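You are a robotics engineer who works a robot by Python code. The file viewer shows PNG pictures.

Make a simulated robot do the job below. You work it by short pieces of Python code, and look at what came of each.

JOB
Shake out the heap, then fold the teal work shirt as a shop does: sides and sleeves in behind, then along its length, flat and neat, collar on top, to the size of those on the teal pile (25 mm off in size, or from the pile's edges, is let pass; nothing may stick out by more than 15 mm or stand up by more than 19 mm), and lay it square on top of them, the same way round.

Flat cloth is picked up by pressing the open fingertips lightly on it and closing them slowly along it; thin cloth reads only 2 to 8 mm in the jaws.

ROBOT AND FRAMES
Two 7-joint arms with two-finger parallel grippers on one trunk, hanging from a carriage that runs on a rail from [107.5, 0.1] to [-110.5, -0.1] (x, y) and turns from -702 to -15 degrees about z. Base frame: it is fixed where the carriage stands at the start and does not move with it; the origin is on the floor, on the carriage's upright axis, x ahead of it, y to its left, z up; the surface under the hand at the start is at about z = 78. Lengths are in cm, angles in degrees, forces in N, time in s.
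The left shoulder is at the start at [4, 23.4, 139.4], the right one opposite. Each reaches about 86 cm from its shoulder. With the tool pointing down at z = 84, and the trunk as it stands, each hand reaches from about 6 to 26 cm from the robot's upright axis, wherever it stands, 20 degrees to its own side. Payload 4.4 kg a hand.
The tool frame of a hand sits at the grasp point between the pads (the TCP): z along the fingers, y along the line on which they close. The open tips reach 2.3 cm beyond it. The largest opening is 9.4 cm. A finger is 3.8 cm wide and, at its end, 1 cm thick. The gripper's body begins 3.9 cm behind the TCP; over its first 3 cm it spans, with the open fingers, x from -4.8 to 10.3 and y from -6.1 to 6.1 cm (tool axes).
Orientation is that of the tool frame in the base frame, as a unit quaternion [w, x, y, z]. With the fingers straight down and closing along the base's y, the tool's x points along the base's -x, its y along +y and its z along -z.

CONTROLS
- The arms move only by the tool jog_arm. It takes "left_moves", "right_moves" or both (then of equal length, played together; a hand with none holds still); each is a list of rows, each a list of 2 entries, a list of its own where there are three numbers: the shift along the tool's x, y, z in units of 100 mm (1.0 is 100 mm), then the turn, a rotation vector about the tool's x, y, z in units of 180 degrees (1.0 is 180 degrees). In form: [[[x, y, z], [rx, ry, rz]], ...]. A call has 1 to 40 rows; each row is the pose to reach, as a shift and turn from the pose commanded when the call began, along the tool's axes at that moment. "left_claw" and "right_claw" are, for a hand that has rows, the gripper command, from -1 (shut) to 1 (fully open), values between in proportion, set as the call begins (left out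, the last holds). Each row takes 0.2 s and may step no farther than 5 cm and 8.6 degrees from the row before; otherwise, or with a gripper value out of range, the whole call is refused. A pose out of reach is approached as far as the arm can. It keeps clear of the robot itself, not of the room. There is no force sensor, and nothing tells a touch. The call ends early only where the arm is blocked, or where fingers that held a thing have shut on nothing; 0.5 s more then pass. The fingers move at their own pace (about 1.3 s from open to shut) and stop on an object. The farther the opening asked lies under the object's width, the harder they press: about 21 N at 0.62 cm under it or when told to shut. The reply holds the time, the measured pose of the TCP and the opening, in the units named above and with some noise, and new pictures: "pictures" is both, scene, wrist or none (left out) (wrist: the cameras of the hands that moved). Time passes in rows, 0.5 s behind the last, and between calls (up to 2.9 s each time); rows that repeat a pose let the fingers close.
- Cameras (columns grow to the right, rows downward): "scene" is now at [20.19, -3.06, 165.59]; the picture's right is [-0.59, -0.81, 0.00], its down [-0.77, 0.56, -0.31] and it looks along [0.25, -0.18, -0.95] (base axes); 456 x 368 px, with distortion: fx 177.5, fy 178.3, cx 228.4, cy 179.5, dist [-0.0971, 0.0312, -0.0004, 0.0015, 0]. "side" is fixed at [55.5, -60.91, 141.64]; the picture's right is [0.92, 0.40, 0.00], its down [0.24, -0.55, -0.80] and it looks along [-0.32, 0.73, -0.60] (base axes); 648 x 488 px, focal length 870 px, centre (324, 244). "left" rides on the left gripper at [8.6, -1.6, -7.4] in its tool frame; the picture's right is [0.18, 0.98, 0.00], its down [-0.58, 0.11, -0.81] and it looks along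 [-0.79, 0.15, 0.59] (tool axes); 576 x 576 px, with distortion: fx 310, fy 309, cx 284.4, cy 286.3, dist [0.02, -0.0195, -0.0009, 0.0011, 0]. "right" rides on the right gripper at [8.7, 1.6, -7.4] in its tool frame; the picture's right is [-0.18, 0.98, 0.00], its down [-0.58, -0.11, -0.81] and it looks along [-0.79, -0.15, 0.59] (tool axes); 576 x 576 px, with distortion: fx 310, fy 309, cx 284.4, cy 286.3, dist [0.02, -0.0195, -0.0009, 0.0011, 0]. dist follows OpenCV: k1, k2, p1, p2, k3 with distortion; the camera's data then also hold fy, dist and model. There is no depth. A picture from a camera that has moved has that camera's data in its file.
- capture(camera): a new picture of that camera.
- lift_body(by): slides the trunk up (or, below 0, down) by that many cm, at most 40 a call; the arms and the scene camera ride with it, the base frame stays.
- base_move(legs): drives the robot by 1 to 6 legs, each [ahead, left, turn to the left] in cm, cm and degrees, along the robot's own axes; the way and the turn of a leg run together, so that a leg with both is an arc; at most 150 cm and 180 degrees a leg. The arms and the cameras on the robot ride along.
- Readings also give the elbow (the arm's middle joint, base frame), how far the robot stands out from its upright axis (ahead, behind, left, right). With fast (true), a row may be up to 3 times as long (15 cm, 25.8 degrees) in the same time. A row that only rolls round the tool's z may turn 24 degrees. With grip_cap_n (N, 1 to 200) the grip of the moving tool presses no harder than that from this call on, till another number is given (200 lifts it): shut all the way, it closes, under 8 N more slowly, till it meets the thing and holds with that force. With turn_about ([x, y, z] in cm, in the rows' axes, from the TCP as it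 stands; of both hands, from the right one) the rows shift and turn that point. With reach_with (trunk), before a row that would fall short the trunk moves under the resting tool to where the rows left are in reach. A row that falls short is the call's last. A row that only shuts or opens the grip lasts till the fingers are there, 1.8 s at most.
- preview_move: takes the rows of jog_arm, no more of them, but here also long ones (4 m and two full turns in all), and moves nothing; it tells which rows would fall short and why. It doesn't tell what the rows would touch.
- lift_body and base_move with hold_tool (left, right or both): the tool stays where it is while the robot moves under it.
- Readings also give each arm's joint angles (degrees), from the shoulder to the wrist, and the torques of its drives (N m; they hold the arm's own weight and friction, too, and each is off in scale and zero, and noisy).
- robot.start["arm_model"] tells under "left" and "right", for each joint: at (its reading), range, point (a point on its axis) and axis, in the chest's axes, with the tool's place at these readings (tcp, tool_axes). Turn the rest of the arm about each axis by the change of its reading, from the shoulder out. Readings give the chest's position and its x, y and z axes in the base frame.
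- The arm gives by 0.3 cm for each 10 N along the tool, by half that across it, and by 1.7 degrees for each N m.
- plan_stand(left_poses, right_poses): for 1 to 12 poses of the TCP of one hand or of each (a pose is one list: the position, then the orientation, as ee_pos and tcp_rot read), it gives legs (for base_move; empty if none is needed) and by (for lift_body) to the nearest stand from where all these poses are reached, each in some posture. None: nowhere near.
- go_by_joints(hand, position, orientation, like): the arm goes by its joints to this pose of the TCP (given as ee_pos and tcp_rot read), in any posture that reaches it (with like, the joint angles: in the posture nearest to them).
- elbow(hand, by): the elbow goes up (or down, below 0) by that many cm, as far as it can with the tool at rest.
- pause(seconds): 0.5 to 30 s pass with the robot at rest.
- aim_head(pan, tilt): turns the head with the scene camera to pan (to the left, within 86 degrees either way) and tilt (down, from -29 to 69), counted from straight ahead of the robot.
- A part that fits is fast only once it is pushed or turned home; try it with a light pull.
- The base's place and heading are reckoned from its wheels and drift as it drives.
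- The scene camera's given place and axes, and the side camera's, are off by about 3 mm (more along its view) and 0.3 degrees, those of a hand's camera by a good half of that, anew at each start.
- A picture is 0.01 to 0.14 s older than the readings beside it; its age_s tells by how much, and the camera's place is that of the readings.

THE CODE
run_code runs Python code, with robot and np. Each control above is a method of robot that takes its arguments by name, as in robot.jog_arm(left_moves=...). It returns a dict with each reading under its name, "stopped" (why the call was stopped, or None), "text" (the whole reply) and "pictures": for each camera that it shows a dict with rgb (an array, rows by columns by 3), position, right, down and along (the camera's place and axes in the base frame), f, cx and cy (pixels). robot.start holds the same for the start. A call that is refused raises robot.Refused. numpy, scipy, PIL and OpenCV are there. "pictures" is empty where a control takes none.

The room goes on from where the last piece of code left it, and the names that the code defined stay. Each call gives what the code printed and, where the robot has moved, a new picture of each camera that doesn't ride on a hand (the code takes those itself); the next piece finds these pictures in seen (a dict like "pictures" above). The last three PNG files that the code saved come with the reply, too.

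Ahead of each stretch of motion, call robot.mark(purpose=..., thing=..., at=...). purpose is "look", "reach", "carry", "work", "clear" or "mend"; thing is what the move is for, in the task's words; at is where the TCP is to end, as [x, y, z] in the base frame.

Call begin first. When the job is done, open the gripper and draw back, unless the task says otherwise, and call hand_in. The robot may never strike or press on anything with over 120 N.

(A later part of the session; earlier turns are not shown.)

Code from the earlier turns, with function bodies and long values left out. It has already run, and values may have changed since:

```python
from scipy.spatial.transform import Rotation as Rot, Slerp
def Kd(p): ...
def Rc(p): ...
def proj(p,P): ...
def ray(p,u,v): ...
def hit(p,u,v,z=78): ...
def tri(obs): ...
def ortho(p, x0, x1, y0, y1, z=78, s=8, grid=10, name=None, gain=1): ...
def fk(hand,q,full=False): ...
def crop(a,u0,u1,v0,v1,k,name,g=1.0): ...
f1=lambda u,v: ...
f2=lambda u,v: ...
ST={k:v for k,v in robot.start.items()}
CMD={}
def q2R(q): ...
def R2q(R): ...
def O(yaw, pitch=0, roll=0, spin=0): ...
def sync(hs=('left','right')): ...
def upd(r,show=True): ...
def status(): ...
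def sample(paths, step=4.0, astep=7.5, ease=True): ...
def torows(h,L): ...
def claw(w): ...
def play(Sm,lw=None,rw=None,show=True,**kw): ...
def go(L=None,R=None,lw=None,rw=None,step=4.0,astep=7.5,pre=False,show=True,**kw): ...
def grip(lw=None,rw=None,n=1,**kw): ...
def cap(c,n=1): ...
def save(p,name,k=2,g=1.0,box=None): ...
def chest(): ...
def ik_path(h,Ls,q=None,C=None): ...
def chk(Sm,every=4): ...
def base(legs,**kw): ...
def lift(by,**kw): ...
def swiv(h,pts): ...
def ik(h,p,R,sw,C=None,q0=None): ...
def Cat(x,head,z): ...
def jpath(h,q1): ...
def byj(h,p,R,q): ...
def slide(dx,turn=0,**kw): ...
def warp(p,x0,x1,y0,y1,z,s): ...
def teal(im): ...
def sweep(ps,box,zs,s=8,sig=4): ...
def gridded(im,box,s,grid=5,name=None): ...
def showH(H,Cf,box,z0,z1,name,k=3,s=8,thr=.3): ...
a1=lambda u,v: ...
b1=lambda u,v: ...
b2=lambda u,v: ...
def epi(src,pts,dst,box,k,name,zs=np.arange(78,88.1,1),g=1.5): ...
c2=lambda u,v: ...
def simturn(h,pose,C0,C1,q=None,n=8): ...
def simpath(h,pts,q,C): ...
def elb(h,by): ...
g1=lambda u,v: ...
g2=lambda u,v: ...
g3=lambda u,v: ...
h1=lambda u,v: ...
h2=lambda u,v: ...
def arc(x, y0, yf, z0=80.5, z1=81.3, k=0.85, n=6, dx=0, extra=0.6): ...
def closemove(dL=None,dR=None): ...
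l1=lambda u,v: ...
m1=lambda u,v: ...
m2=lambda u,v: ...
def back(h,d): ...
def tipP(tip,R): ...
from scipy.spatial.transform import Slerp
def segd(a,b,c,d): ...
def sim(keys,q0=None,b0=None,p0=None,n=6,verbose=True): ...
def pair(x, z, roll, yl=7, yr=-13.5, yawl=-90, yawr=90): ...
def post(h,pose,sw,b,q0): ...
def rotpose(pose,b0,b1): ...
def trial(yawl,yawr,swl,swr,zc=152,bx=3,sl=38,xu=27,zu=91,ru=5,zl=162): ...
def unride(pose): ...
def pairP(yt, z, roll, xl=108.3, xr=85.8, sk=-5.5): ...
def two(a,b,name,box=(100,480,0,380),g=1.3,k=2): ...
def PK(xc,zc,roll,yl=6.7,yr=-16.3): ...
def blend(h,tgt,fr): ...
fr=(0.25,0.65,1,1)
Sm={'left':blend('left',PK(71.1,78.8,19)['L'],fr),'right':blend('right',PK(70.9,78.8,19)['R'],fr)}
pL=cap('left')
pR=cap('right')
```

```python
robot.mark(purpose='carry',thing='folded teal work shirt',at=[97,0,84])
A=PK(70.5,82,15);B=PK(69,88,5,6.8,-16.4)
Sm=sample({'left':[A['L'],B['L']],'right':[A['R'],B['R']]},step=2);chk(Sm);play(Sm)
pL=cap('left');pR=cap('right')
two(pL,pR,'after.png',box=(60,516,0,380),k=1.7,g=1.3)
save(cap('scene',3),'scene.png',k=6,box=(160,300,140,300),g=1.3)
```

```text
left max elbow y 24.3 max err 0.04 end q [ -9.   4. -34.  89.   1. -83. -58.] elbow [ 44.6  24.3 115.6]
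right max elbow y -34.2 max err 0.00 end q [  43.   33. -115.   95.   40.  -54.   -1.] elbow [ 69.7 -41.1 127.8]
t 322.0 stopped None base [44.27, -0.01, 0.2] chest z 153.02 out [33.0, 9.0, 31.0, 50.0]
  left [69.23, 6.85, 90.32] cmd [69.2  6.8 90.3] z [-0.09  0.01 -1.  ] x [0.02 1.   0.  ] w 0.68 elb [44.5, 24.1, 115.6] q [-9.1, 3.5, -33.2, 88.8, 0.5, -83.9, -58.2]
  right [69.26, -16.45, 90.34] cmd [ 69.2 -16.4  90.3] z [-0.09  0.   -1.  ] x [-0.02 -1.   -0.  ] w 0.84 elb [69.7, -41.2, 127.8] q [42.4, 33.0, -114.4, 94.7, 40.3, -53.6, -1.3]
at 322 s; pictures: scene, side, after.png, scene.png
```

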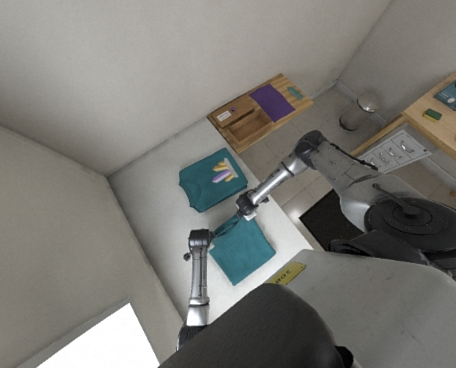

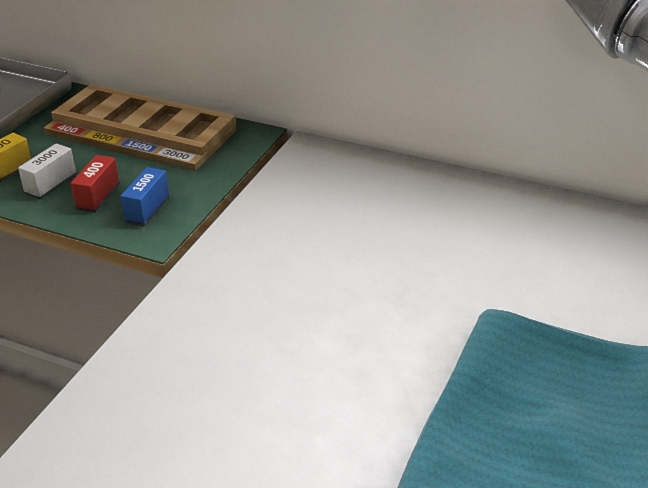

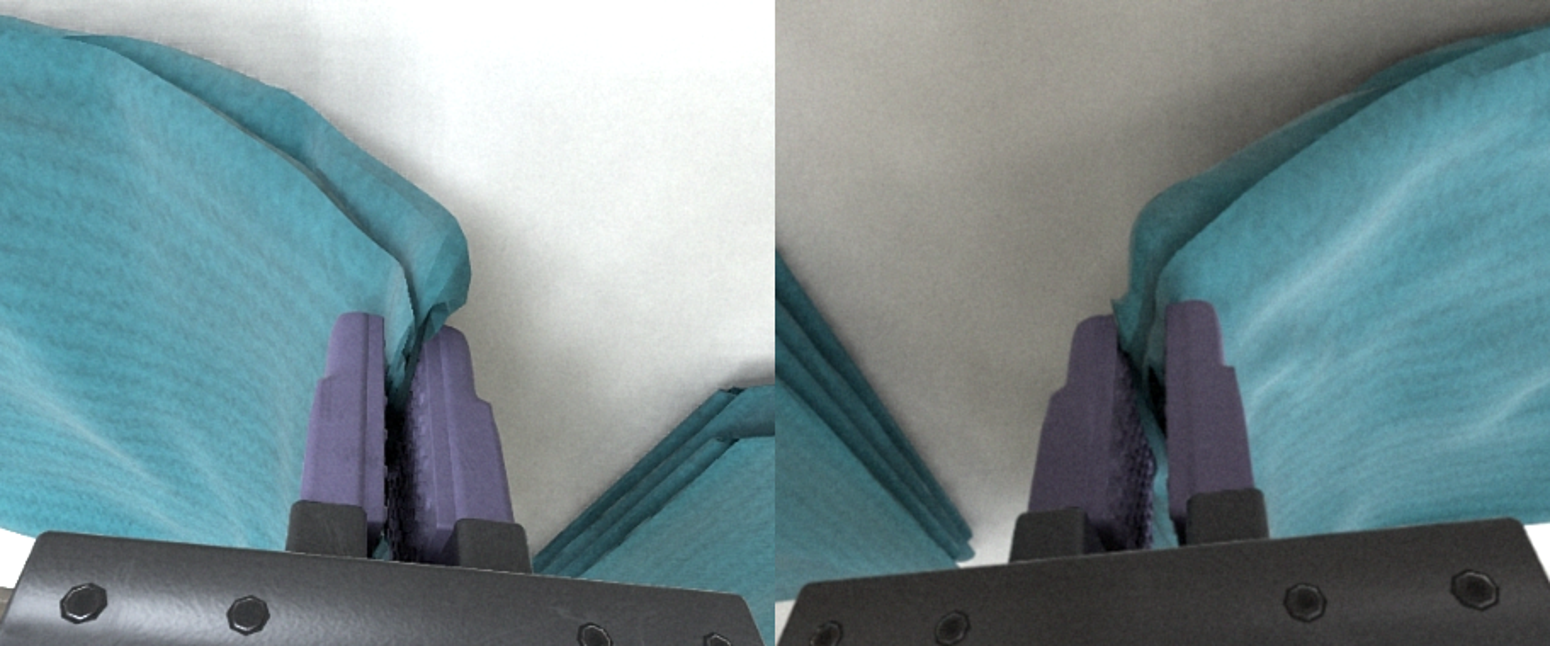

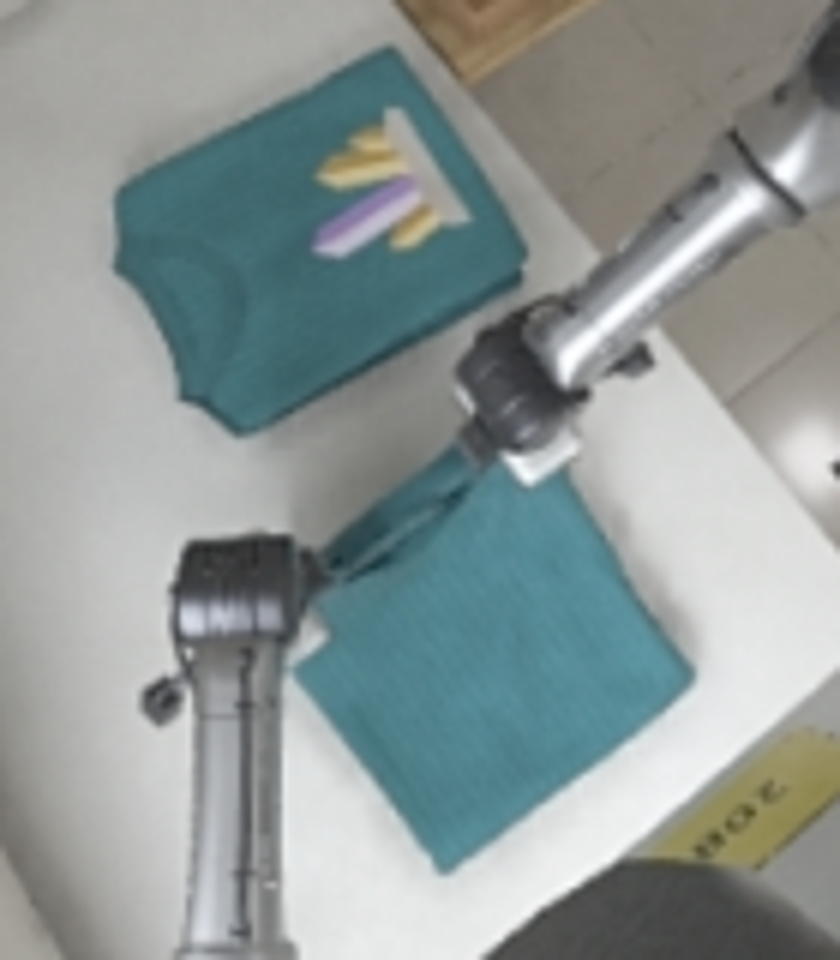

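```python
def pairP(yt,z,roll,half=11.6,cx=97.3,sk=-5.0):
    u=np.array([np.cos(np.radians(sk)),np.sin(np.radians(sk)),0]);v=np.array([-u[1],u[0],0]);c=np.array([cx,0,0])
    return dict(L=tipP(c+half*u+yt*v+[0,0,z],O(180+sk,0,roll)),R=tipP(c-half*u+yt*v+[0,0,z],O(sk,0,-roll)))
for xt,ro in((68,-10),(66,-10),(70,-15)):
    print('---',xt,ro)
    K=[dict(n='lift',**PK(xt,104,ro,6.8,-16.4)),dict(n='lift2',b=(44.27,0.2,162),**PK(xt,113,ro,6.8,-16.4))]
    q,b,p=sim(K)
    e=fk('left',q['left'],True)[2][3];print('radius',np.hypot(*e[:2]))
    bP=(93,-95,162)
    pp={h:rotpose(p[h],b,bP) for h in p};print(np.round(pp['left'][0],1),np.round(pp['right'][0],1))
    K=[dict(n='start',**pairP(-31,111,15)),dict(n='mid',**pairP(-19,99,30)),dict(n='low',b=(93,-95,150),**pairP(-19,99,30)),dict(n='end',**pairP(-2,83,52))]
    st3=sim(K,q,bP,pp)
```

```text
--- 68 -10
lift     d  23 |l err0.0 E[39, 27, 117] ymax27 xmax43 m18(q6) q[-17, 8, -38, 124, -11, -97, -55] |r err0.0 E[69, -47, 133] ymax-43 xmax70 m14(q4) q[48, 43, -113, 130, 21, -78, 15]
lift2    d  23 |l err0.0 E[39, 27, 126] ymax27 xmax39 m18(q6) q[-17, 8, -38, 124, -11, -97, -55] |r err0.0 E[69, -47, 142] ymax-47 xmax69 m14(q4) q[48, 43, -113, 130, 21, -78, 15]
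radius 27.01443541784445
[ 97.7 -23.9 115.3] [ 74.6 -21.7 115.3]
start    d  23 |l err0.0 E[126, -1, 126] ymax2 xmax126 m19(q6) q[-14, 16, -27, 120, 0, -88, -59] |r err0.0 E[52, -26, 139] ymax-22 xmax52 m16(q4) q[49, 28, -109, 116, 25, -80, 14]
mid      d  23 |l err0.0 E[126, 12, 130] ymax12 xmax127 m24(q4) q[-35, 16, -29, 105, -28, -44, -43] |r err0.0 E[57, -17, 130] ymax-17 xmax57 m26(q3) q[29, 21, -121, 100, -11, -82, 31]
low      d  23 |l err0.0 E[129, 14, 121] ymax14 xmax129 m15(q4) q[-40, 20, -29, 129, -24, -61, -49] |r err0.0 E[54, -19, 120] ymax-18 xmax56 m16(q6) q[35, 25, -119, 124, -8, -99, 25]
end      d  23 |l err0.0 E[125, 18, 123] ymax23 xmax129 m10(q1) q[-46, 13, -33, 77, -119, -41, 43] |r err0.0 E[66, -3, 113] ymax-3 xmax66 m14(q6) q[6, 9, -133, 72, -38, -100, 49]
--- 66 -10
lift     d  23 |l err0.0 E[38, 27, 117] ymax27 xmax43 m19(q4) q[-20, 9, -39, 125, -13, -96, -54] |r err0.0 E[69, -47, 132] ymax-43 xmax69 m13(q4) q[46, 43, -114, 131, 18, -80, 16]
lift2    d  23 |l err0.0 E[38, 27, 126] ymax27 xmax38 m19(q4) q[-20, 9, -39, 125, -13, -96, -54] |r err0.0 E[69, -47, 141] ymax-47 xmax69 m13(q4) q[46, 43, -114, 131, 18, -80, 16]
radius 27.82121994517994
[ 97.8 -21.9 115.3] [ 74.7 -19.8 115.3]
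start    d  23 |l err0.0 E[126, -1, 126] ymax3 xmax126 m19(q4) q[-14, 16, -27, 120, 0, -88, -59] |r err0.0 E[52, -26, 139] ymax-21 xmax52 m15(q4) q[49, 28, -109, 116, 25, -80, 13]
mid      d  23 |l err0.0 E[126, 12, 130] ymax12 xmax127 m24(q4) q[-35, 16, -29, 105, -28, -44, -42] |r err0.0 E[57, -17, 130] ymax-17 xmax57 m27(q3) q[29, 21, -120, 100, -11, -82, 30]
low      d  23 |l err0.0 E[129, 14, 121] ymax14 xmax129 m15(q4) q[-40, 20, -29, 129, -24, -61, -49] |r err0.0 E[54, -19, 120] ymax-17 xmax56 m16(q6) q[34, 25, -119, 124, -8, -99, 25]
end      d  23 |l err0.0 E[125, 18, 123] ymax23 xmax129 m10(q1) q[-46, 13, -34, 77, -119, -41, 43] |r err0.0 E[65, -3, 113] ymax-3 xmax65 m14(q6) q[6, 9, -132, 72, -38, -100, 49]
--- 70 -15
lift     d  23 |l err0.0 E[40, 27, 117] ymax27 xmax43 m21(q4) q[-17, 8, -38, 123, -13, -93, -55] |r err0.0 E[69, -47, 133] ymax-43 xmax70 m15(q4) q[48, 43, -113, 129, 17, -79, 15]
lift2    d  23 |l err0.0 E[40, 27, 126] ymax27 xmax40 m21(q4) q[-17, 8, -38, 123, -13, -93, -55] |r err0.0 E[69, -47, 142] ymax-47 xmax69 m15(q4) q[48, 43, -113, 129, 17, -79, 15]
radius 27.165517735372642
[ 97.5 -25.6 115.2] [ 74.4 -23.5 115.2]
start    d  23 |l err0.0 E[126, -1, 126] ymax2 xmax126 m21(q4) q[-14, 16, -27, 121, 0, -88, -59] |r err0.0 E[52, -26, 139] ymax-22 xmax52 m17(q4) q[49, 28, -108, 116, 25, -80, 13]
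mid      d  23 |l err0.0 E[126, 12, 130] ymax12 xmax127 m24(q4) q[-35, 16, -29, 105, -28, -44, -42] |r err0.0 E[57, -17, 130] ymax-17 xmax57 m27(q3) q[29, 21, -120, 100, -12, -82, 30]
low      d  23 |l err0.0 E[129, 14, 121] ymax14 xmax129 m15(q4) q[-40, 20, -29, 129, -24, -61, -49] |r err0.0 E[54, -19, 120] ymax-17 xmax56 m16(q6) q[34, 25, -119, 124, -8, -99, 25]
end      d  23 |l err0.0 E[125, 18, 123] ymax23 xmax129 m10(q1) q[-46, 13, -34, 77, -119, -41, 43] |r err0.0 E[65, -3, 113] ymax-3 xmax65 m14(q6) q[6, 9, -132, 72, -38, -100, 49]
at 322 s; pictures: none, as the robot has not moved
```

```python
B=PK(67,104,-10,6.8,-16.4)
Sm=sample({'left':[B['L']],'right':[B['R']]},step=2.2);chk(Sm);play(Sm)
lift(9)
pL=cap('left');pR=cap('right');pC=cap('scene',3)
two(pL,pR,'after.png',box=(0,576,0,400),k=1.4,g=1.2)
save(pC,'scene.png',k=6,box=(160,300,140,300),g=1.3)
```

```text
left max elbow y 26.7 max err 0.05 end q [-19.   8. -39. 124. -12. -97. -55.] elbow [ 38.4  26.7 116.8]
right max elbow y -41.8 max err 0.03 end q [  47.   44. -114.  131.   20.  -79.   15.] elbow [ 68.8 -47.  132.3]
t 324.7 stopped None base [44.27, -0.0, 0.2] chest z 152.99 out [32.0, 13.0, 34.0, 55.0]
  left [66.69, 6.83, 106.28] cmd [ 66.6   6.8 106.3] z [ 0.17 -0.   -0.99] x [ 0.02  1.   -0.  ] w 0.68 elb [38.5, 26.6, 116.7] q [-18.3, 7.9, -38.7, 124.3, -11.4, -97.3, -55.3]
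  right [66.74, -16.43, 106.31] cmd [ 66.6 -16.4 106.3] z [ 0.17 -0.01 -0.99] x [-0.02 -1.    0.01] w 0.84 elb [68.8, -47.1, 132.31] q [47.0, 43.8, -113.0, 130.6, 20.5, -79.4, 14.7]
t 326.5 stopped None base [44.27, -0.0, 0.2] chest z 161.99 out [32.0, 13.0, 34.0, 55.0]
  left [66.67, 6.82, 115.14] cmd [ 66.7   6.8 115.1] z [ 0.17 -0.   -0.99] x [0.02 1.   0.  ] w 0.68 elb [38.4, 26.6, 125.8] q [-18.4, 7.8, -38.7, 124.1, -11.5, -97.0, -55.3]
  right [66.68, -16.43, 115.28] cmd [ 66.7 -16.4 115.3] z [ 0.17 -0.01 -0.99] x [-0.02 -1.    0.01] w 0.84 elb [69.1, -47.0, 141.5] q [47.7, 43.6, -113.9, 130.5, 20.6, -79.2, 15.2]
at 327 s; pictures: scene, side, after.png, scene.png
```

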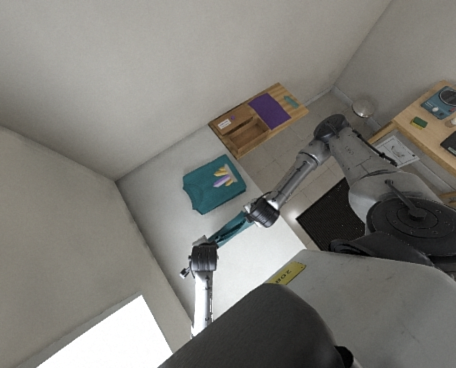

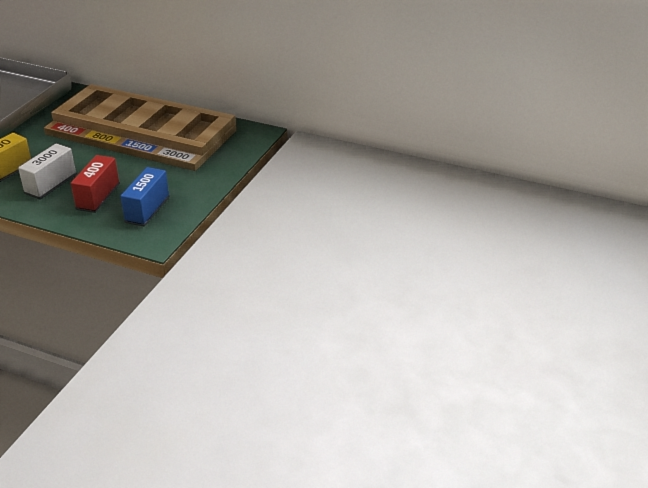

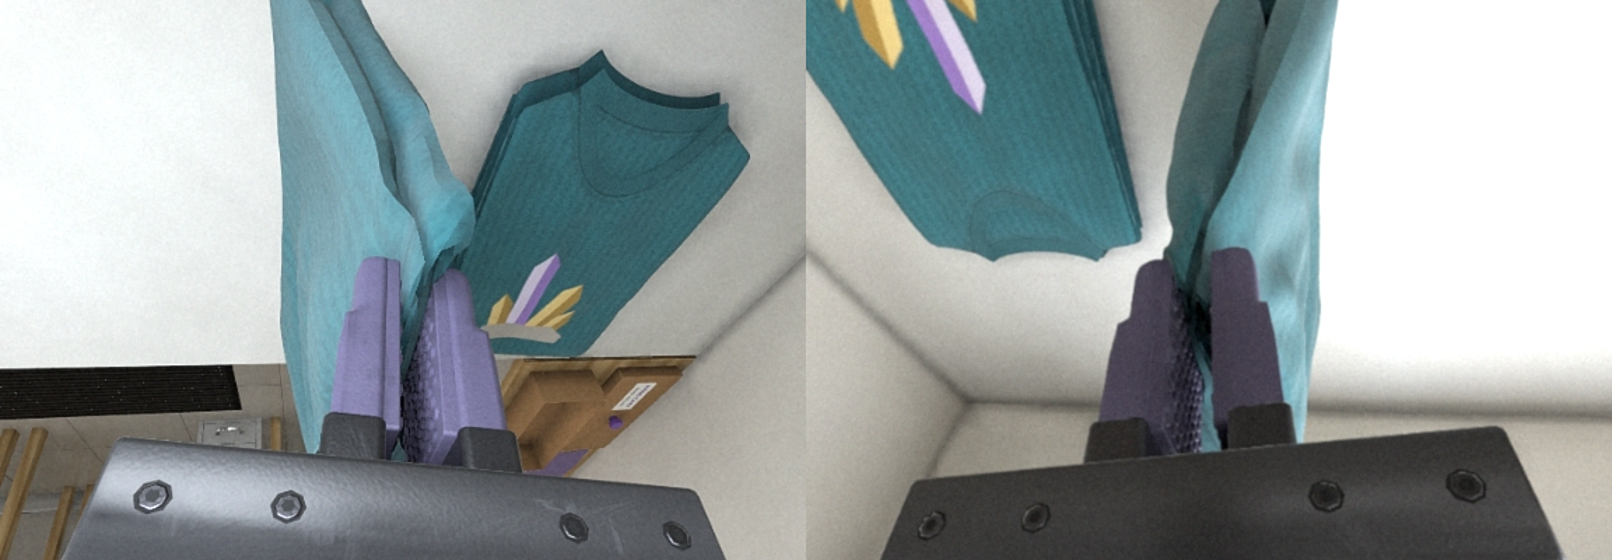

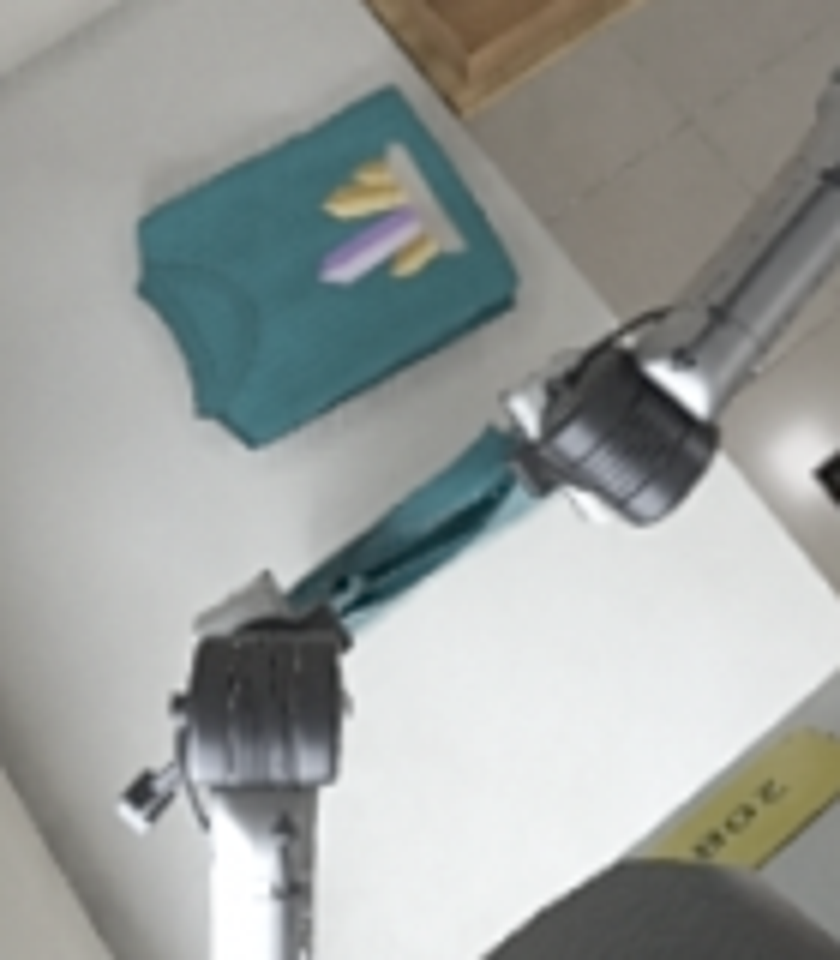

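```python
PL3=cap('left',4);PR3=cap('right',4)
ortho(PL3,75,120,-40,12,z=81.2,s=18,grid=5,name='o_pileL.png',gain=1.4)
ortho(PR3,75,120,-40,12,z=81.2,s=18,grid=5,name='o_pileR.png',gain=1.4)
f=lambda u,v:(u/1.4,v/1.4)
g=lambda u,v:((u-806)/1.4,v/1.4)
print(tri([(PL3,*f(556,255)),(PR3,*g(980,113))]))
print(tri([(PL3,*f(582,287)),(PR3,*g(893,68))]))
```

```text
(array([ 94.94731088, -13.07155507,  81.83191045]), [0.22392171424472537, 0.22392171424475063])
(array([100.9847433 , -17.65600589,  81.97683911]), [0.28377180703205535, 0.28377180703206517])
at 327 s; pictures: o_pileL.png, o_pileR.png
```

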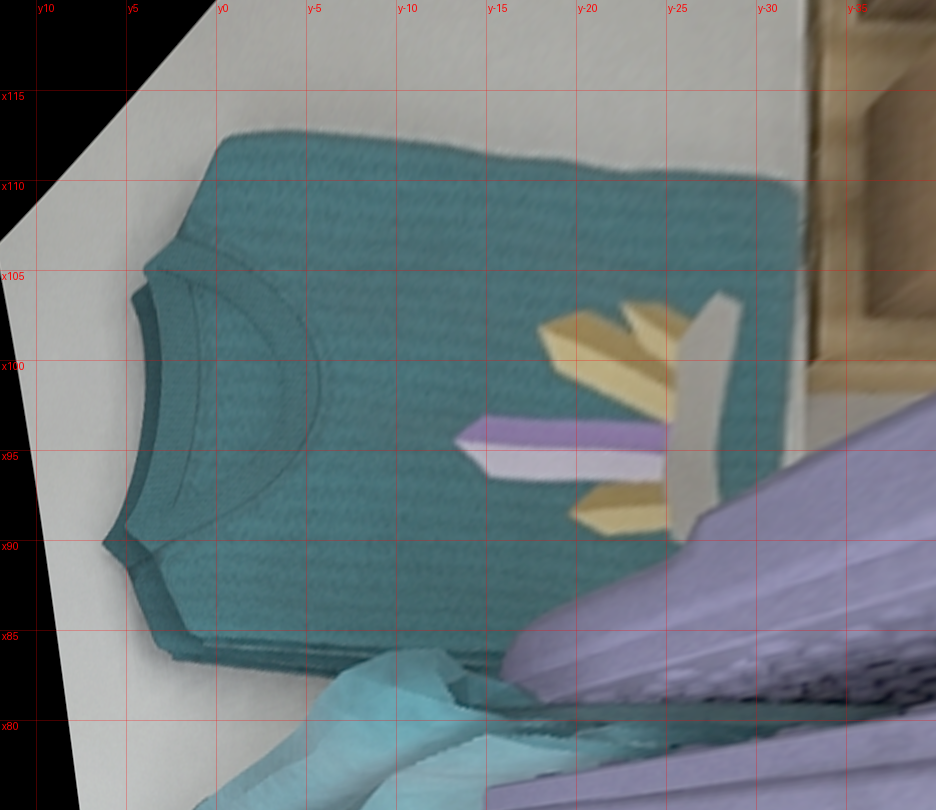

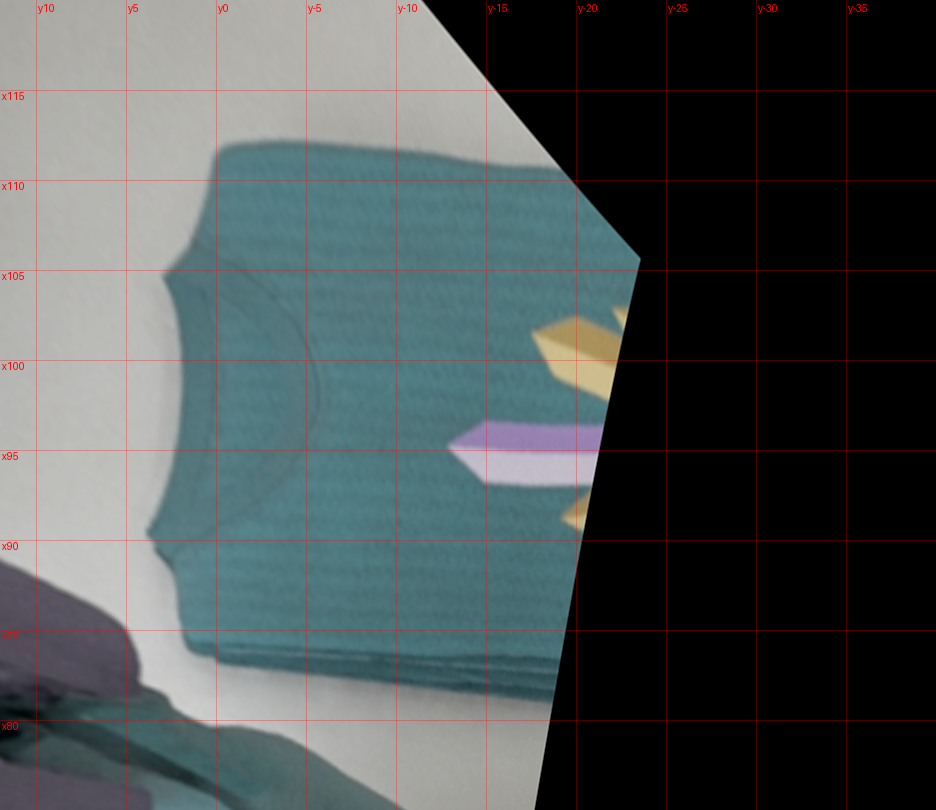

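```python
th=np.radians(ST['robot x, y, heading'][2]-94.5)
dx=91.5-ST['robot x, y, heading'][0]
base([[0,0,-94.5],[float(dx*np.cos(th)),float(-dx*np.sin(th)),0]])
pL=cap('left');pR=cap('right');pC=cap('scene',3)
two(pL,pR,'after.png',box=(0,576,0,400),k=1.4,g=1.2)
ortho(pC,70,125,-45,12,z=81.3,s=15,grid=5,name='o_scene.png',gain=1.3)
```

```text
t 334.3 stopped None base [90.73, -0.12, -94.0] chest z 162.0 out [32.0, 13.0, 34.0, 55.0]
  left [96.29, -22.99, 115.24] cmd [ 96.3 -23.  115.2] z [-0.01 -0.17 -0.99] x [ 1.  -0.1  0. ] w 0.68 elb [118.1, 3.7, 125.8] q [-18.5, 7.8, -38.7, 124.3, -11.6, -97.1, -55.3]
  right [73.09, -21.29, 115.25] cmd [ 73.1 -21.3 115.2] z [-0.01 -0.17 -0.98] x [-1.    0.09 -0.  ] w 0.76 elb [42.4, -21.3, 141.5] q [47.5, 43.8, -113.9, 130.6, 19.9, -78.8, 15.3]
at 335 s; pictures: scene, side, after.png, o_scene.png
```

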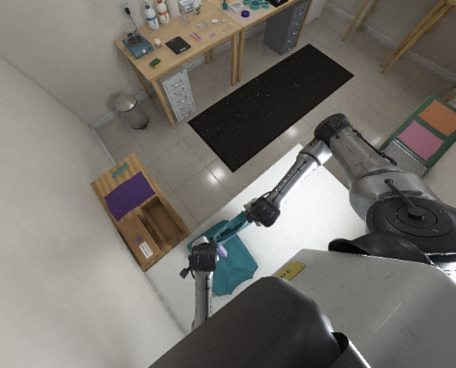

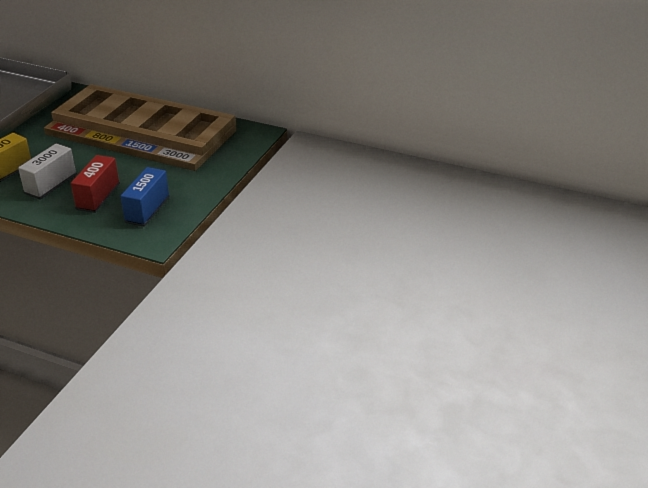

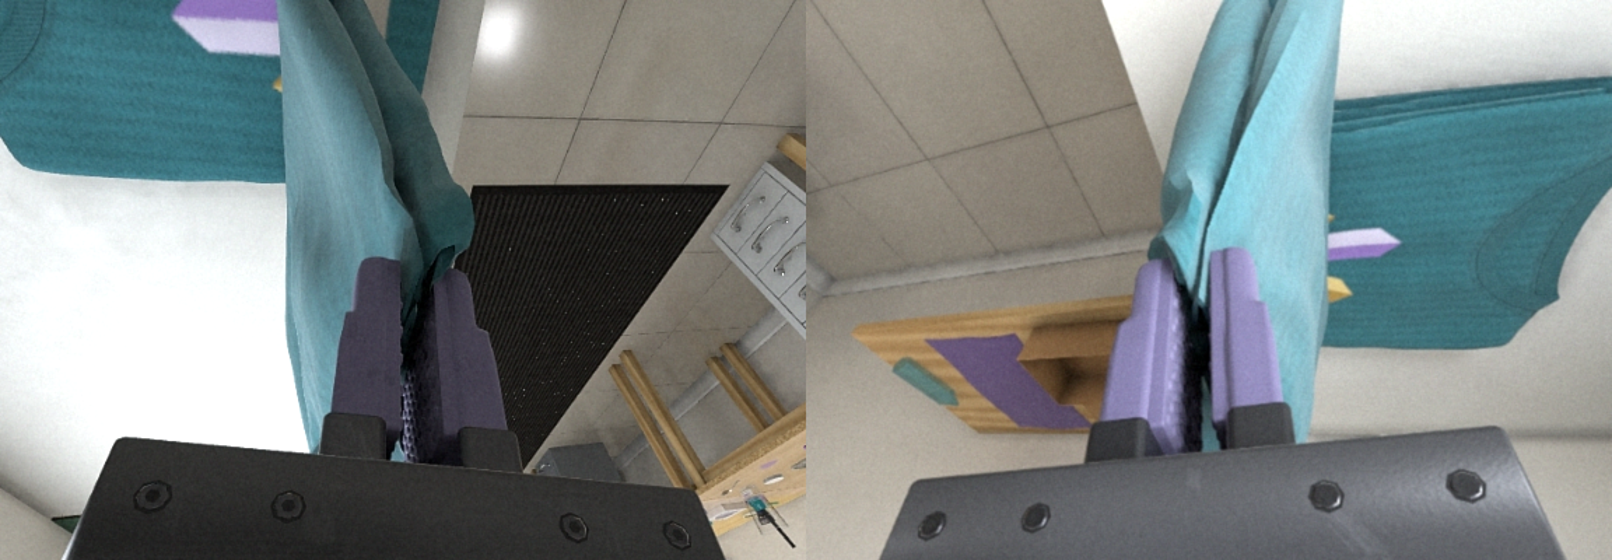

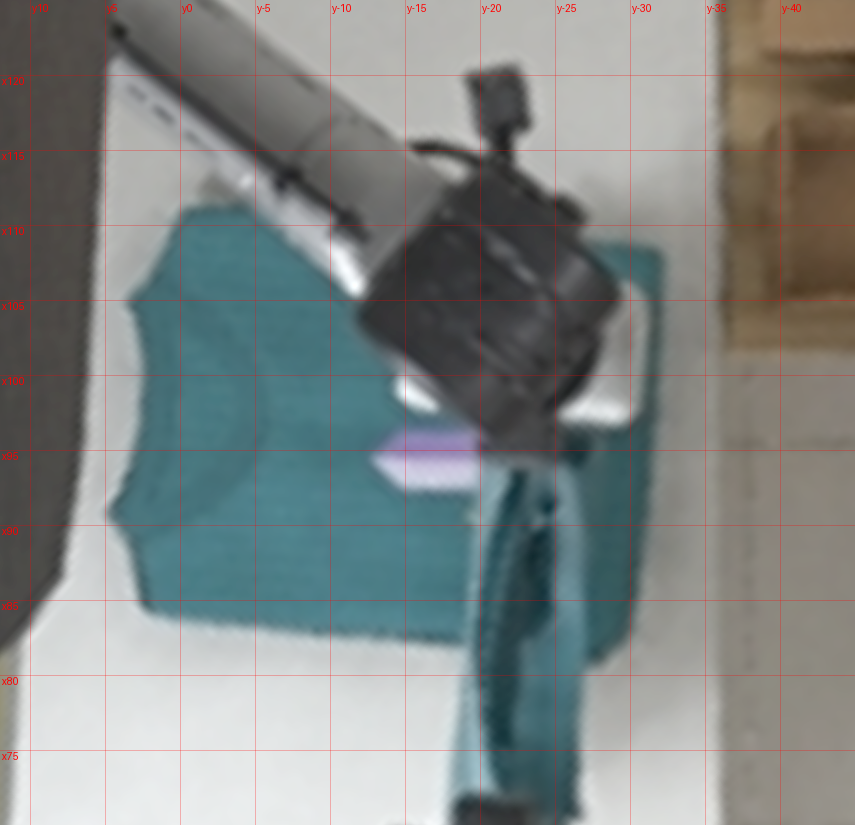

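```python
PL4=cap('left',3);PR4=cap('right',3)
ortho(PL4,75,120,-40,12,z=81.3,s=18,grid=5,name='o_pileL.png',gain=1.4)
ortho(PR4,75,120,-40,12,z=81.3,s=18,grid=5,name='o_pileR.png',gain=1.4)
print(tri([(PL4,*f(173,14)),(PR4,*g(1400,241))]))
print(hit(PL4,*f(173,14),81.6),hit(PR4,*g(1400,241),81.6),hit(PL3,*f(556,255),81.6),hit(PR3,*g(980,113),81.6))
```

```text
(array([ 94.91762311, -12.82559694,  81.03515294]), [0.2366671097724796, 0.23666710977247518])
[ 95.05161476 -13.17478917  81.6       ] [ 94.55187299 -12.65675505  81.6       ] [ 95.40895507 -13.32982453  81.6       ] [ 94.84243823 -13.04531253  81.6       ]
at 335 s; pictures: o_pileL.png, o_pileR.png
```

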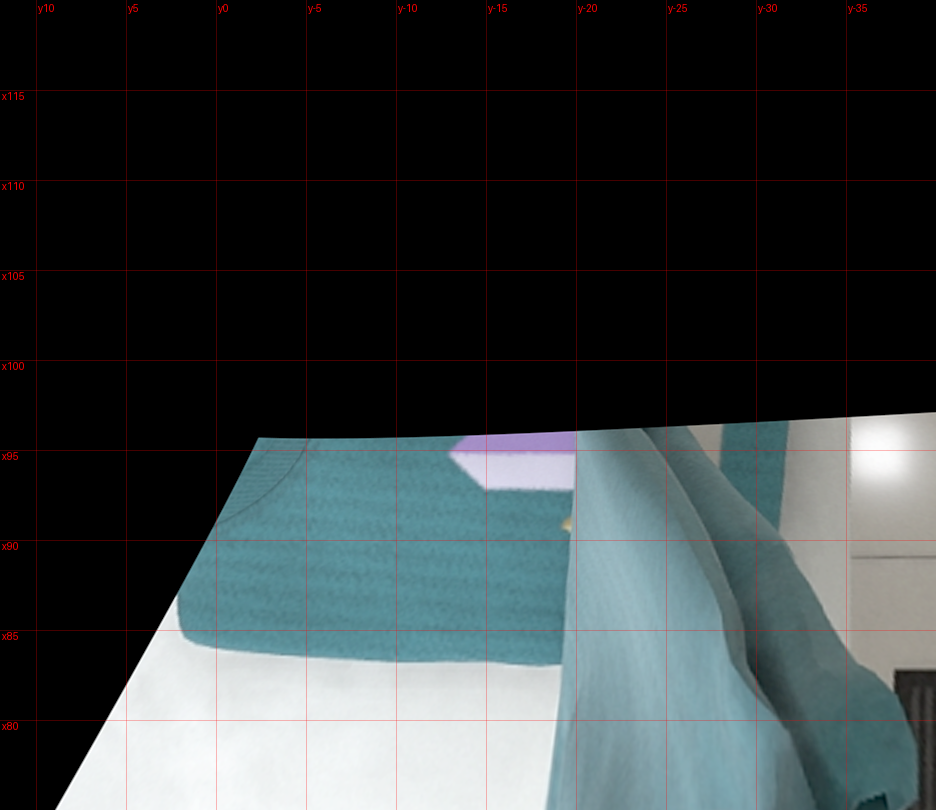

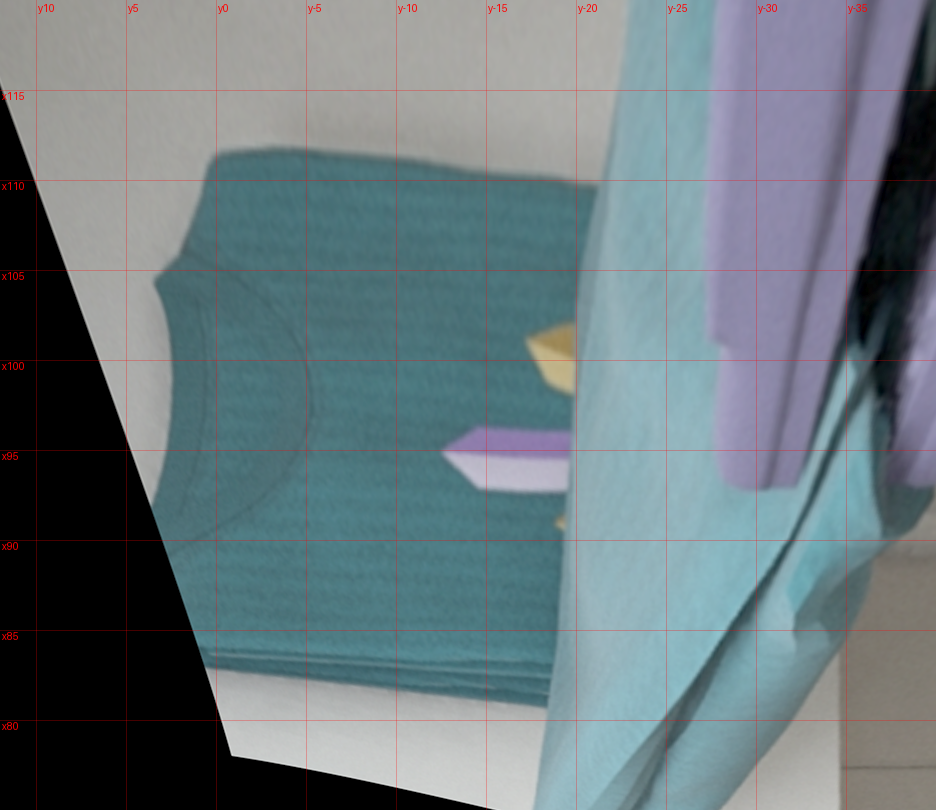

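```python
def PP(v,z,roll,half=11.62,cx=97.8,sk=-4.4):
    u=np.array([np.cos(np.radians(sk)),np.sin(np.radians(sk)),0]);w=np.array([-u[1],u[0],0]);c=np.array([cx,0,0])
    return dict(L=tipP(c+half*u+v*w+[0,0,z],O(180+sk-1,0,roll)),R=tipP(c-half*u+v*w+[0,0,z],O(sk-1,0,-roll)))
bx=ST['robot x, y, heading']
path=[(-28.5,108,14),(-22,103.3,22),(-14.5,96.5,33),(-8,89.5,45),(-4.8,85,54),(-3.3,82.7,58)]
for zc in (159.5,154):
    K=[dict(n='start',**PP(-31,113,10)),dict(n='low',b=(bx[0],bx[2],zc),**PP(-31,110.5,10))]+[dict(n=str(v),**PP(v,z,r)) for v,z,r in path]+[dict(n='out',**PP(3,85.5,58)),dict(n='up',**PP(5,95,30))]
    sim(K);print()
```

```text
start    d  23 |l err0.0 E[124, -1, 126] ymax3 xmax124 m18(q6) q[-13, 18, -22, 123, 7, -95, -63] |r err0.0 E[52, -28, 139] ymax-23 xmax52 m16(q4) q[51, 25, -106, 115, 33, -82, 13]
low      d  23 |l err0.0 E[124, -1, 124] ymax-1 xmax124 m20(q6) q[-13, 18, -22, 123, 7, -95, -63] |r err0.0 E[52, -28, 137] ymax-28 xmax52 m29(q4) q[51, 25, -106, 115, 33, -82, 13]
-28.5    d  23 |l err0.0 E[125, 3, 125] ymax3 xmax125 m21(q4) q[-19, 19, -24, 123, 2, -85, -62] |r err0.0 E[53, -27, 135] ymax-27 xmax53 m29(q4) q[47, 24, -109, 115, 24, -83, 18]
-22      d  23 |l err0.0 E[127, 10, 128] ymax10 xmax127 m21(q4) q[-32, 20, -25, 120, -10, -64, -56] |r err0.0 E[55, -23, 130] ymax-23 xmax55 m28(q6) q[38, 21, -117, 112, 5, -87, 26]
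-14.5    d  23 |l err0.0 E[124, 17, 131] ymax17 xmax127 m22(q1) q[-44, 14, -21, 105, -33, -33, -44] |r err0.0 E[59, -16, 125] ymax-16 xmax59 m22(q3) q[26, 15, -125, 97, -14, -90, 36]
-8       d  23 |l err0.0 E[105, 18, 132] ymax20 xmax122 m6(q2) q[-45, -17, 16, 80, -62, 20, -48] |r err0.0 E[65, -8, 122] ymax-8 xmax65 m16(q3) q[12, 6, -131, 71, -28, -90, 48]
-4.8     d  23 |l err0.0 E[105, 13, 128] ymax17 xmax105 m3(q2) q[-33, -18, 33, 53, -50, 46, -71] |r err0.0 E[72, 0, 122] ymax-0 xmax72 m14(q3) q[0, -3, -133, 39, -34, -86, 60]
-3.3     d  23 |l err0.0 E[108, 8, 125] ymax12 xmax108 m5(q2) q[-25, -13, 38, 31, -45, 60, -82] |r err1.2 E[79, 7, 125] ymax7 xmax79 m4(q4) q[-12, -14, -135, 6, -37, -74, 72]
out      d  23 |l err0.0 E[108, 13, 127] ymax13 xmax108 m8(q2) q[-33, -15, 38, 37, -45, 63, -80] |r err1.0 E[78, 9, 126] ymax9 xmax79 m4(q4) q[-16, -12, -135, 10, -39, -82, 71]
up       d  22 |l err0.0 E[112, 27, 141] ymax27 xmax112 m1(q2) q[-65, -5, -1, 95, -73, 0, -23] |r err0.0 E[63, -3, 122] ymax5 xmax72 m14(q3) q[5, 10, -130, 86, -25, -96, 43]

start    d  23 |l err0.0 E[124, -1, 126] ymax3 xmax124 m18(q6) q[-13, 18, -22, 123, 7, -95, -63] |r err0.0 E[52, -28, 139] ymax-23 xmax52 m16(q4) q[51, 25, -106, 115, 33, -82, 13]
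low      d  23 |l err0.0 E[124, -3, 118] ymax-1 xmax124 m9(q6) q[-10, 17, -22, 131, 8, -106, -63] |r err0.0 E[52, -30, 133] ymax-28 xmax52 m21(q4) q[55, 25, -103, 123, 38, -88, 15]
-28.5    d  23 |l err0.0 E[126, 2, 119] ymax2 xmax126 m11(q6) q[-17, 19, -23, 132, 4, -95, -61] |r err0.0 E[53, -28, 131] ymax-28 xmax53 m21(q4) q[51, 24, -107, 123, 29, -90, 19]
-22      d  23 |l err0.0 E[128, 10, 123] ymax10 xmax128 m12(q4) q[-33, 22, -25, 130, -9, -73, -56] |r err0.0 E[55, -25, 126] ymax-25 xmax55 m20(q6) q[42, 21, -117, 121, 9, -95, 27]
-14.5    d  23 |l err0.0 E[126, 18, 127] ymax18 xmax128 m16(q4) q[-47, 19, -24, 117, -31, -41, -44] |r err0.0 E[59, -19, 121] ymax-19 xmax59 m16(q6) q[30, 15, -127, 109, -11, -99, 36]
-8       d  23 |l err0.0 E[107, 22, 130] ymax23 xmax125 m9(q2) q[-53, -14, 8, 94, -70, 11, -34] |r err0.0 E[63, -11, 118] ymax-11 xmax63 m13(q3) q[17, 8, -134, 86, -24, -100, 46]
-4.8     d  22 |l err0.0 E[103, 17, 127] ymax21 xmax105 m1(q2) q[-43, -22, 28, 73, -56, 39, -60] |r err0.0 E[68, -5, 117] ymax-5 xmax68 m10(q3) q[8, 2, -137, 63, -30, -99, 54]
-3.3     d  22 |l err0.0 E[104, 15, 124] ymax17 xmax104 m1(q2) q[-38, -20, 33, 60, -51, 50, -69] |r err0.0 E[71, -1, 117] ymax-1 xmax71 m9(q3) q[2, -2, -138, 48, -32, -96, 59]
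out      d  23 |l err0.0 E[103, 18, 127] ymax18 xmax104 m2(q2) q[-45, -21, 34, 62, -50, 55, -69] |r err0.0 E[71, 2, 117] ymax2 xmax71 m8(q3) q[-3, -2, -139, 51, -34, -103, 58]
up       d  22 |l err2.5 E[102, 26, 137] ymax26 xmax104 m0(q1) q[-66, -23, 17, 103, -108, 24, -3] |r err0.0 E[63, -6, 117] ymax-0 xmax69 m8(q3) q[9, 9, -135, 98, -22, -107, 43]
at 335 s; pictures: none, as the robot has not moved
```

```python
lift(-6,hold_tool='both')
A=PP(-27,113,10);B=PP(-31,111.3,10)
A['L']=(np.array(A['L'][0])+[-4,0,0],A['L'][1]);A['R']=(np.array(A['R'][0])+[-4,0,0],A['R'][1])
Sm=sample({'left':[A['L'],B['L']],'right':[A['R'],B['R']]},step=1.8);chk(Sm);play(Sm)
```

```text
t 336.4 stopped None base [90.78, -0.12, -94.0] chest z 155.93 out [33.0, 12.0, 33.0, 56.0]
  left [96.35, -22.98, 115.25] cmd [ 96.4 -23.  115.2] z [-0.02 -0.17 -0.99] x [ 1.  -0.1  0. ] w 0.68 elb [116.7, 2.7, 119.3] q [-16.5, 5.8, -39.9, 133.3, -12.9, -108.6, -57.3]
  right [73.15, -21.29, 115.27] cmd [ 73.2 -21.3 115.3] z [-0.01 -0.17 -0.98] x [-1.    0.09 -0.  ] w 0.76 elb [41.5, -22.2, 137.5] q [51.8, 45.6, -111.6, 140.2, 25.1, -85.9, 15.8]
left max elbow y 2.5 max err 0.05 end q [ -11.   15.  -21.  130.    6. -104.  -65.] elbow [123.1  -1.8 119.6]
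right max elbow y -22.8 max err 0.04 end q [  54.   26. -104.  122.   37.  -87.   14.] elbow [ 51.9 -29.2 134.8]
t 339.0 stopped None base [90.78, -0.12, -94.0] chest z 156.01 out [40.0, 9.0, 39.0, 44.0]
  left [107.01, -31.41, 113.59] cmd [107.  -31.4 113.6] z [-0.02 -0.17 -0.99] x [ 1.  -0.1  0. ] w 0.68 elb [123.1, -1.8, 119.6] q [-11.3, 14.7, -20.7, 129.4, 5.8, -104.3, -65.5]
  right [83.84, -29.63, 113.5] cmd [ 83.9 -29.6 113.6] z [-0.01 -0.17 -0.99] x [-1.   0.1 -0. ] w 0.76 elb [51.9, -29.2, 134.8] q [53.9, 26.2, -103.8, 121.9, 36.9, -86.6, 14.4]
at 339 s; pictures: scene, side
```

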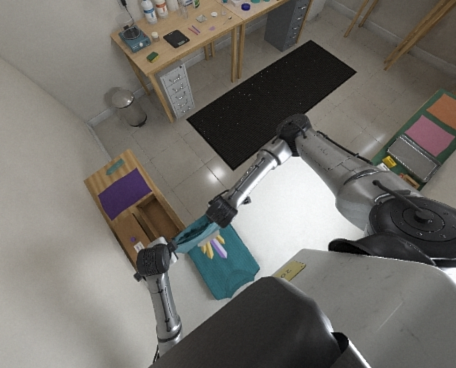

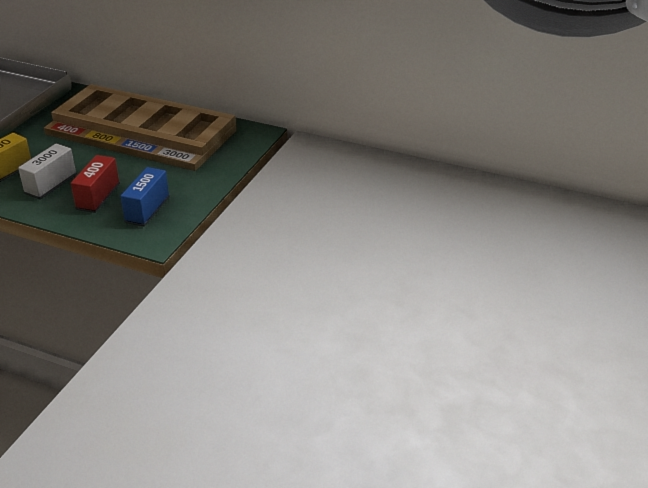

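```python
pL=cap('left');pR=cap('right');pC=cap('scene',3)
two(pL,pR,'after.png',box=(0,576,0,400),k=1.4,g=1.2)
ortho(pC,70,125,-45,12,z=81.8,s=15,grid=5,name='o_scene.png',gain=1.3)
print(pC['position'])
```

```text
[ 86.82 -19.92 182.24]
at 340 s; pictures: after.png, o_scene.png
```

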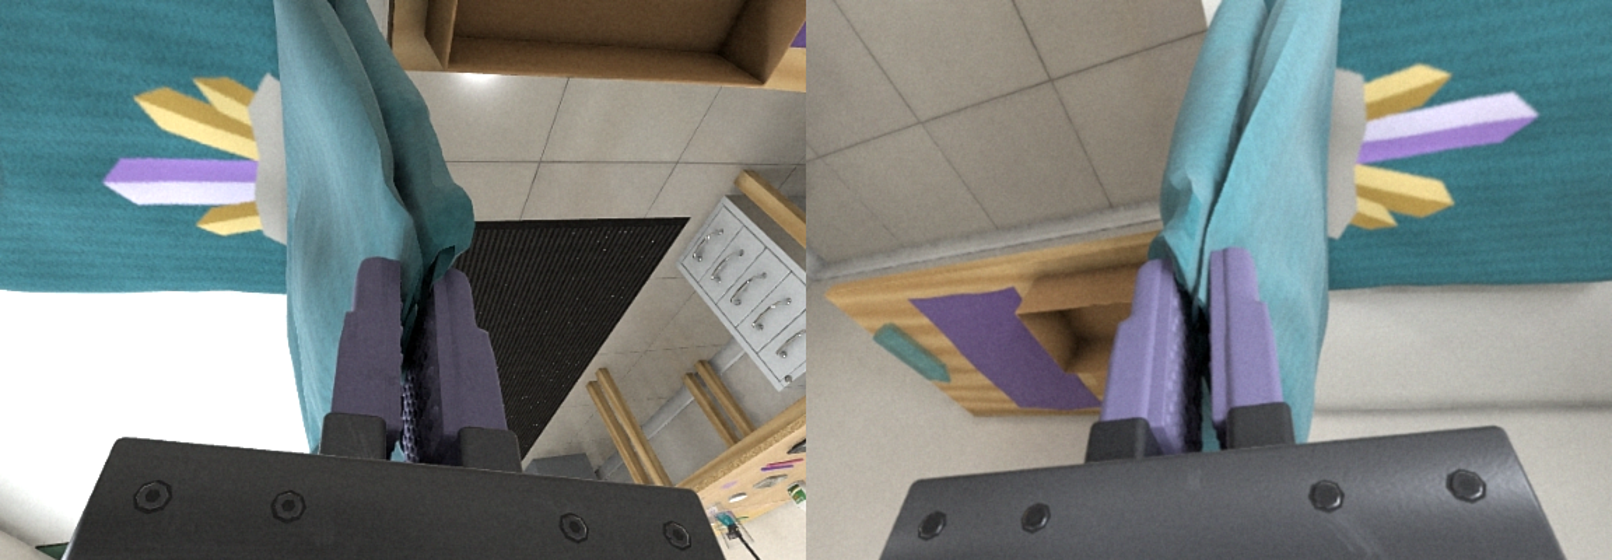

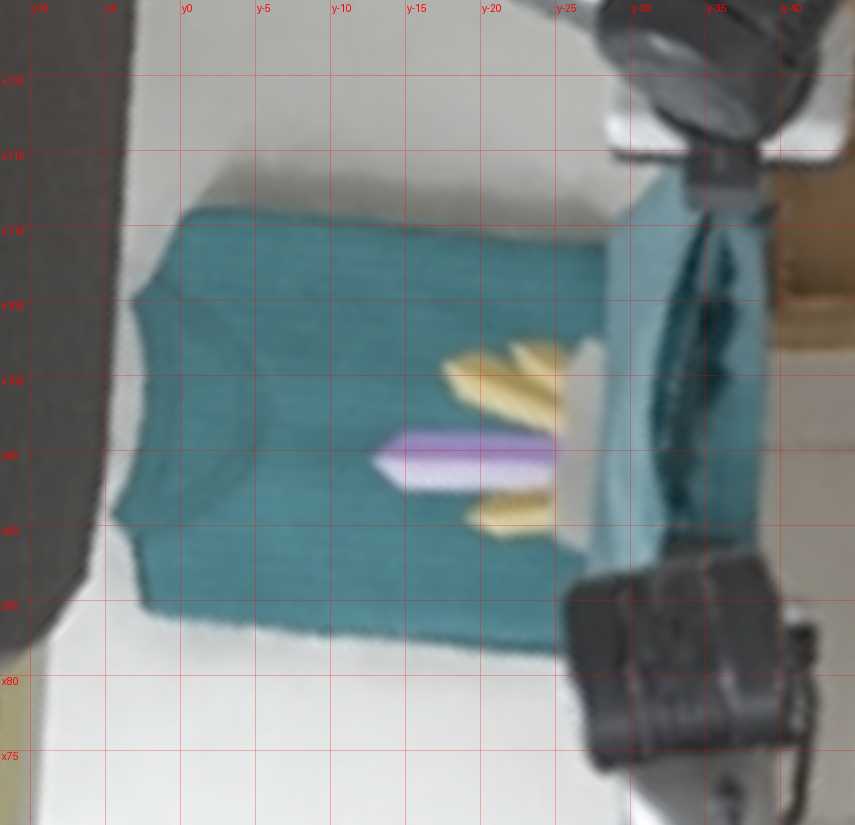

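```python
pts=[PP(-29.3,108.6,13),PP(-22.5,103.3,22),PP(-15,96.7,31)]
Sm=sample({'left':[p['L'] for p in pts],'right':[p['R'] for p in pts]},step=2);chk(Sm);play(Sm)
pL=cap('left');pR=cap('right');pC=cap('scene',3)
two(pL,pR,'after.png',box=(0,576,0,400),k=1.4,g=1.2)
ortho(pC,70,125,-45,12,z=82.5,s=15,grid=5,name='o_scene.png',gain=1.3)
```

```text
left max elbow y 17.4 max err 0.03 end q [-45.  16. -23. 114. -27. -41. -49.] elbow [125.1  17.4 128.3]
right max elbow y -18.1 max err 0.02 end q [  29.   17. -125.  106.  -11.  -94.   35.] elbow [ 58.1 -18.1 123.2]
t 343.5 stopped None base [90.78, -0.12, -94.0] chest z 156.04 out [28.0, 28.0, 40.0, 39.0]
  left [108.28, -14.61, 98.68] cmd [108.3 -14.7  98.7] z [-0.05 -0.51 -0.86] x [ 1.   -0.09  0.  ] w 0.68 elb [125.2, 17.4, 128.3] q [-44.9, 16.3, -23.2, 113.5, -28.2, -41.0, -48.1]
  right [85.12, -12.94, 98.69] cmd [ 85.2 -12.9  98.7] z [-0.05 -0.52 -0.85] x [-1.    0.09  0.  ] w 0.76 elb [58.1, -18.0, 123.2] q [29.2, 16.8, -125.3, 106.1, -10.9, -93.9, 35.0]
at 344 s; pictures: scene, side, after.png, o_scene.png
```

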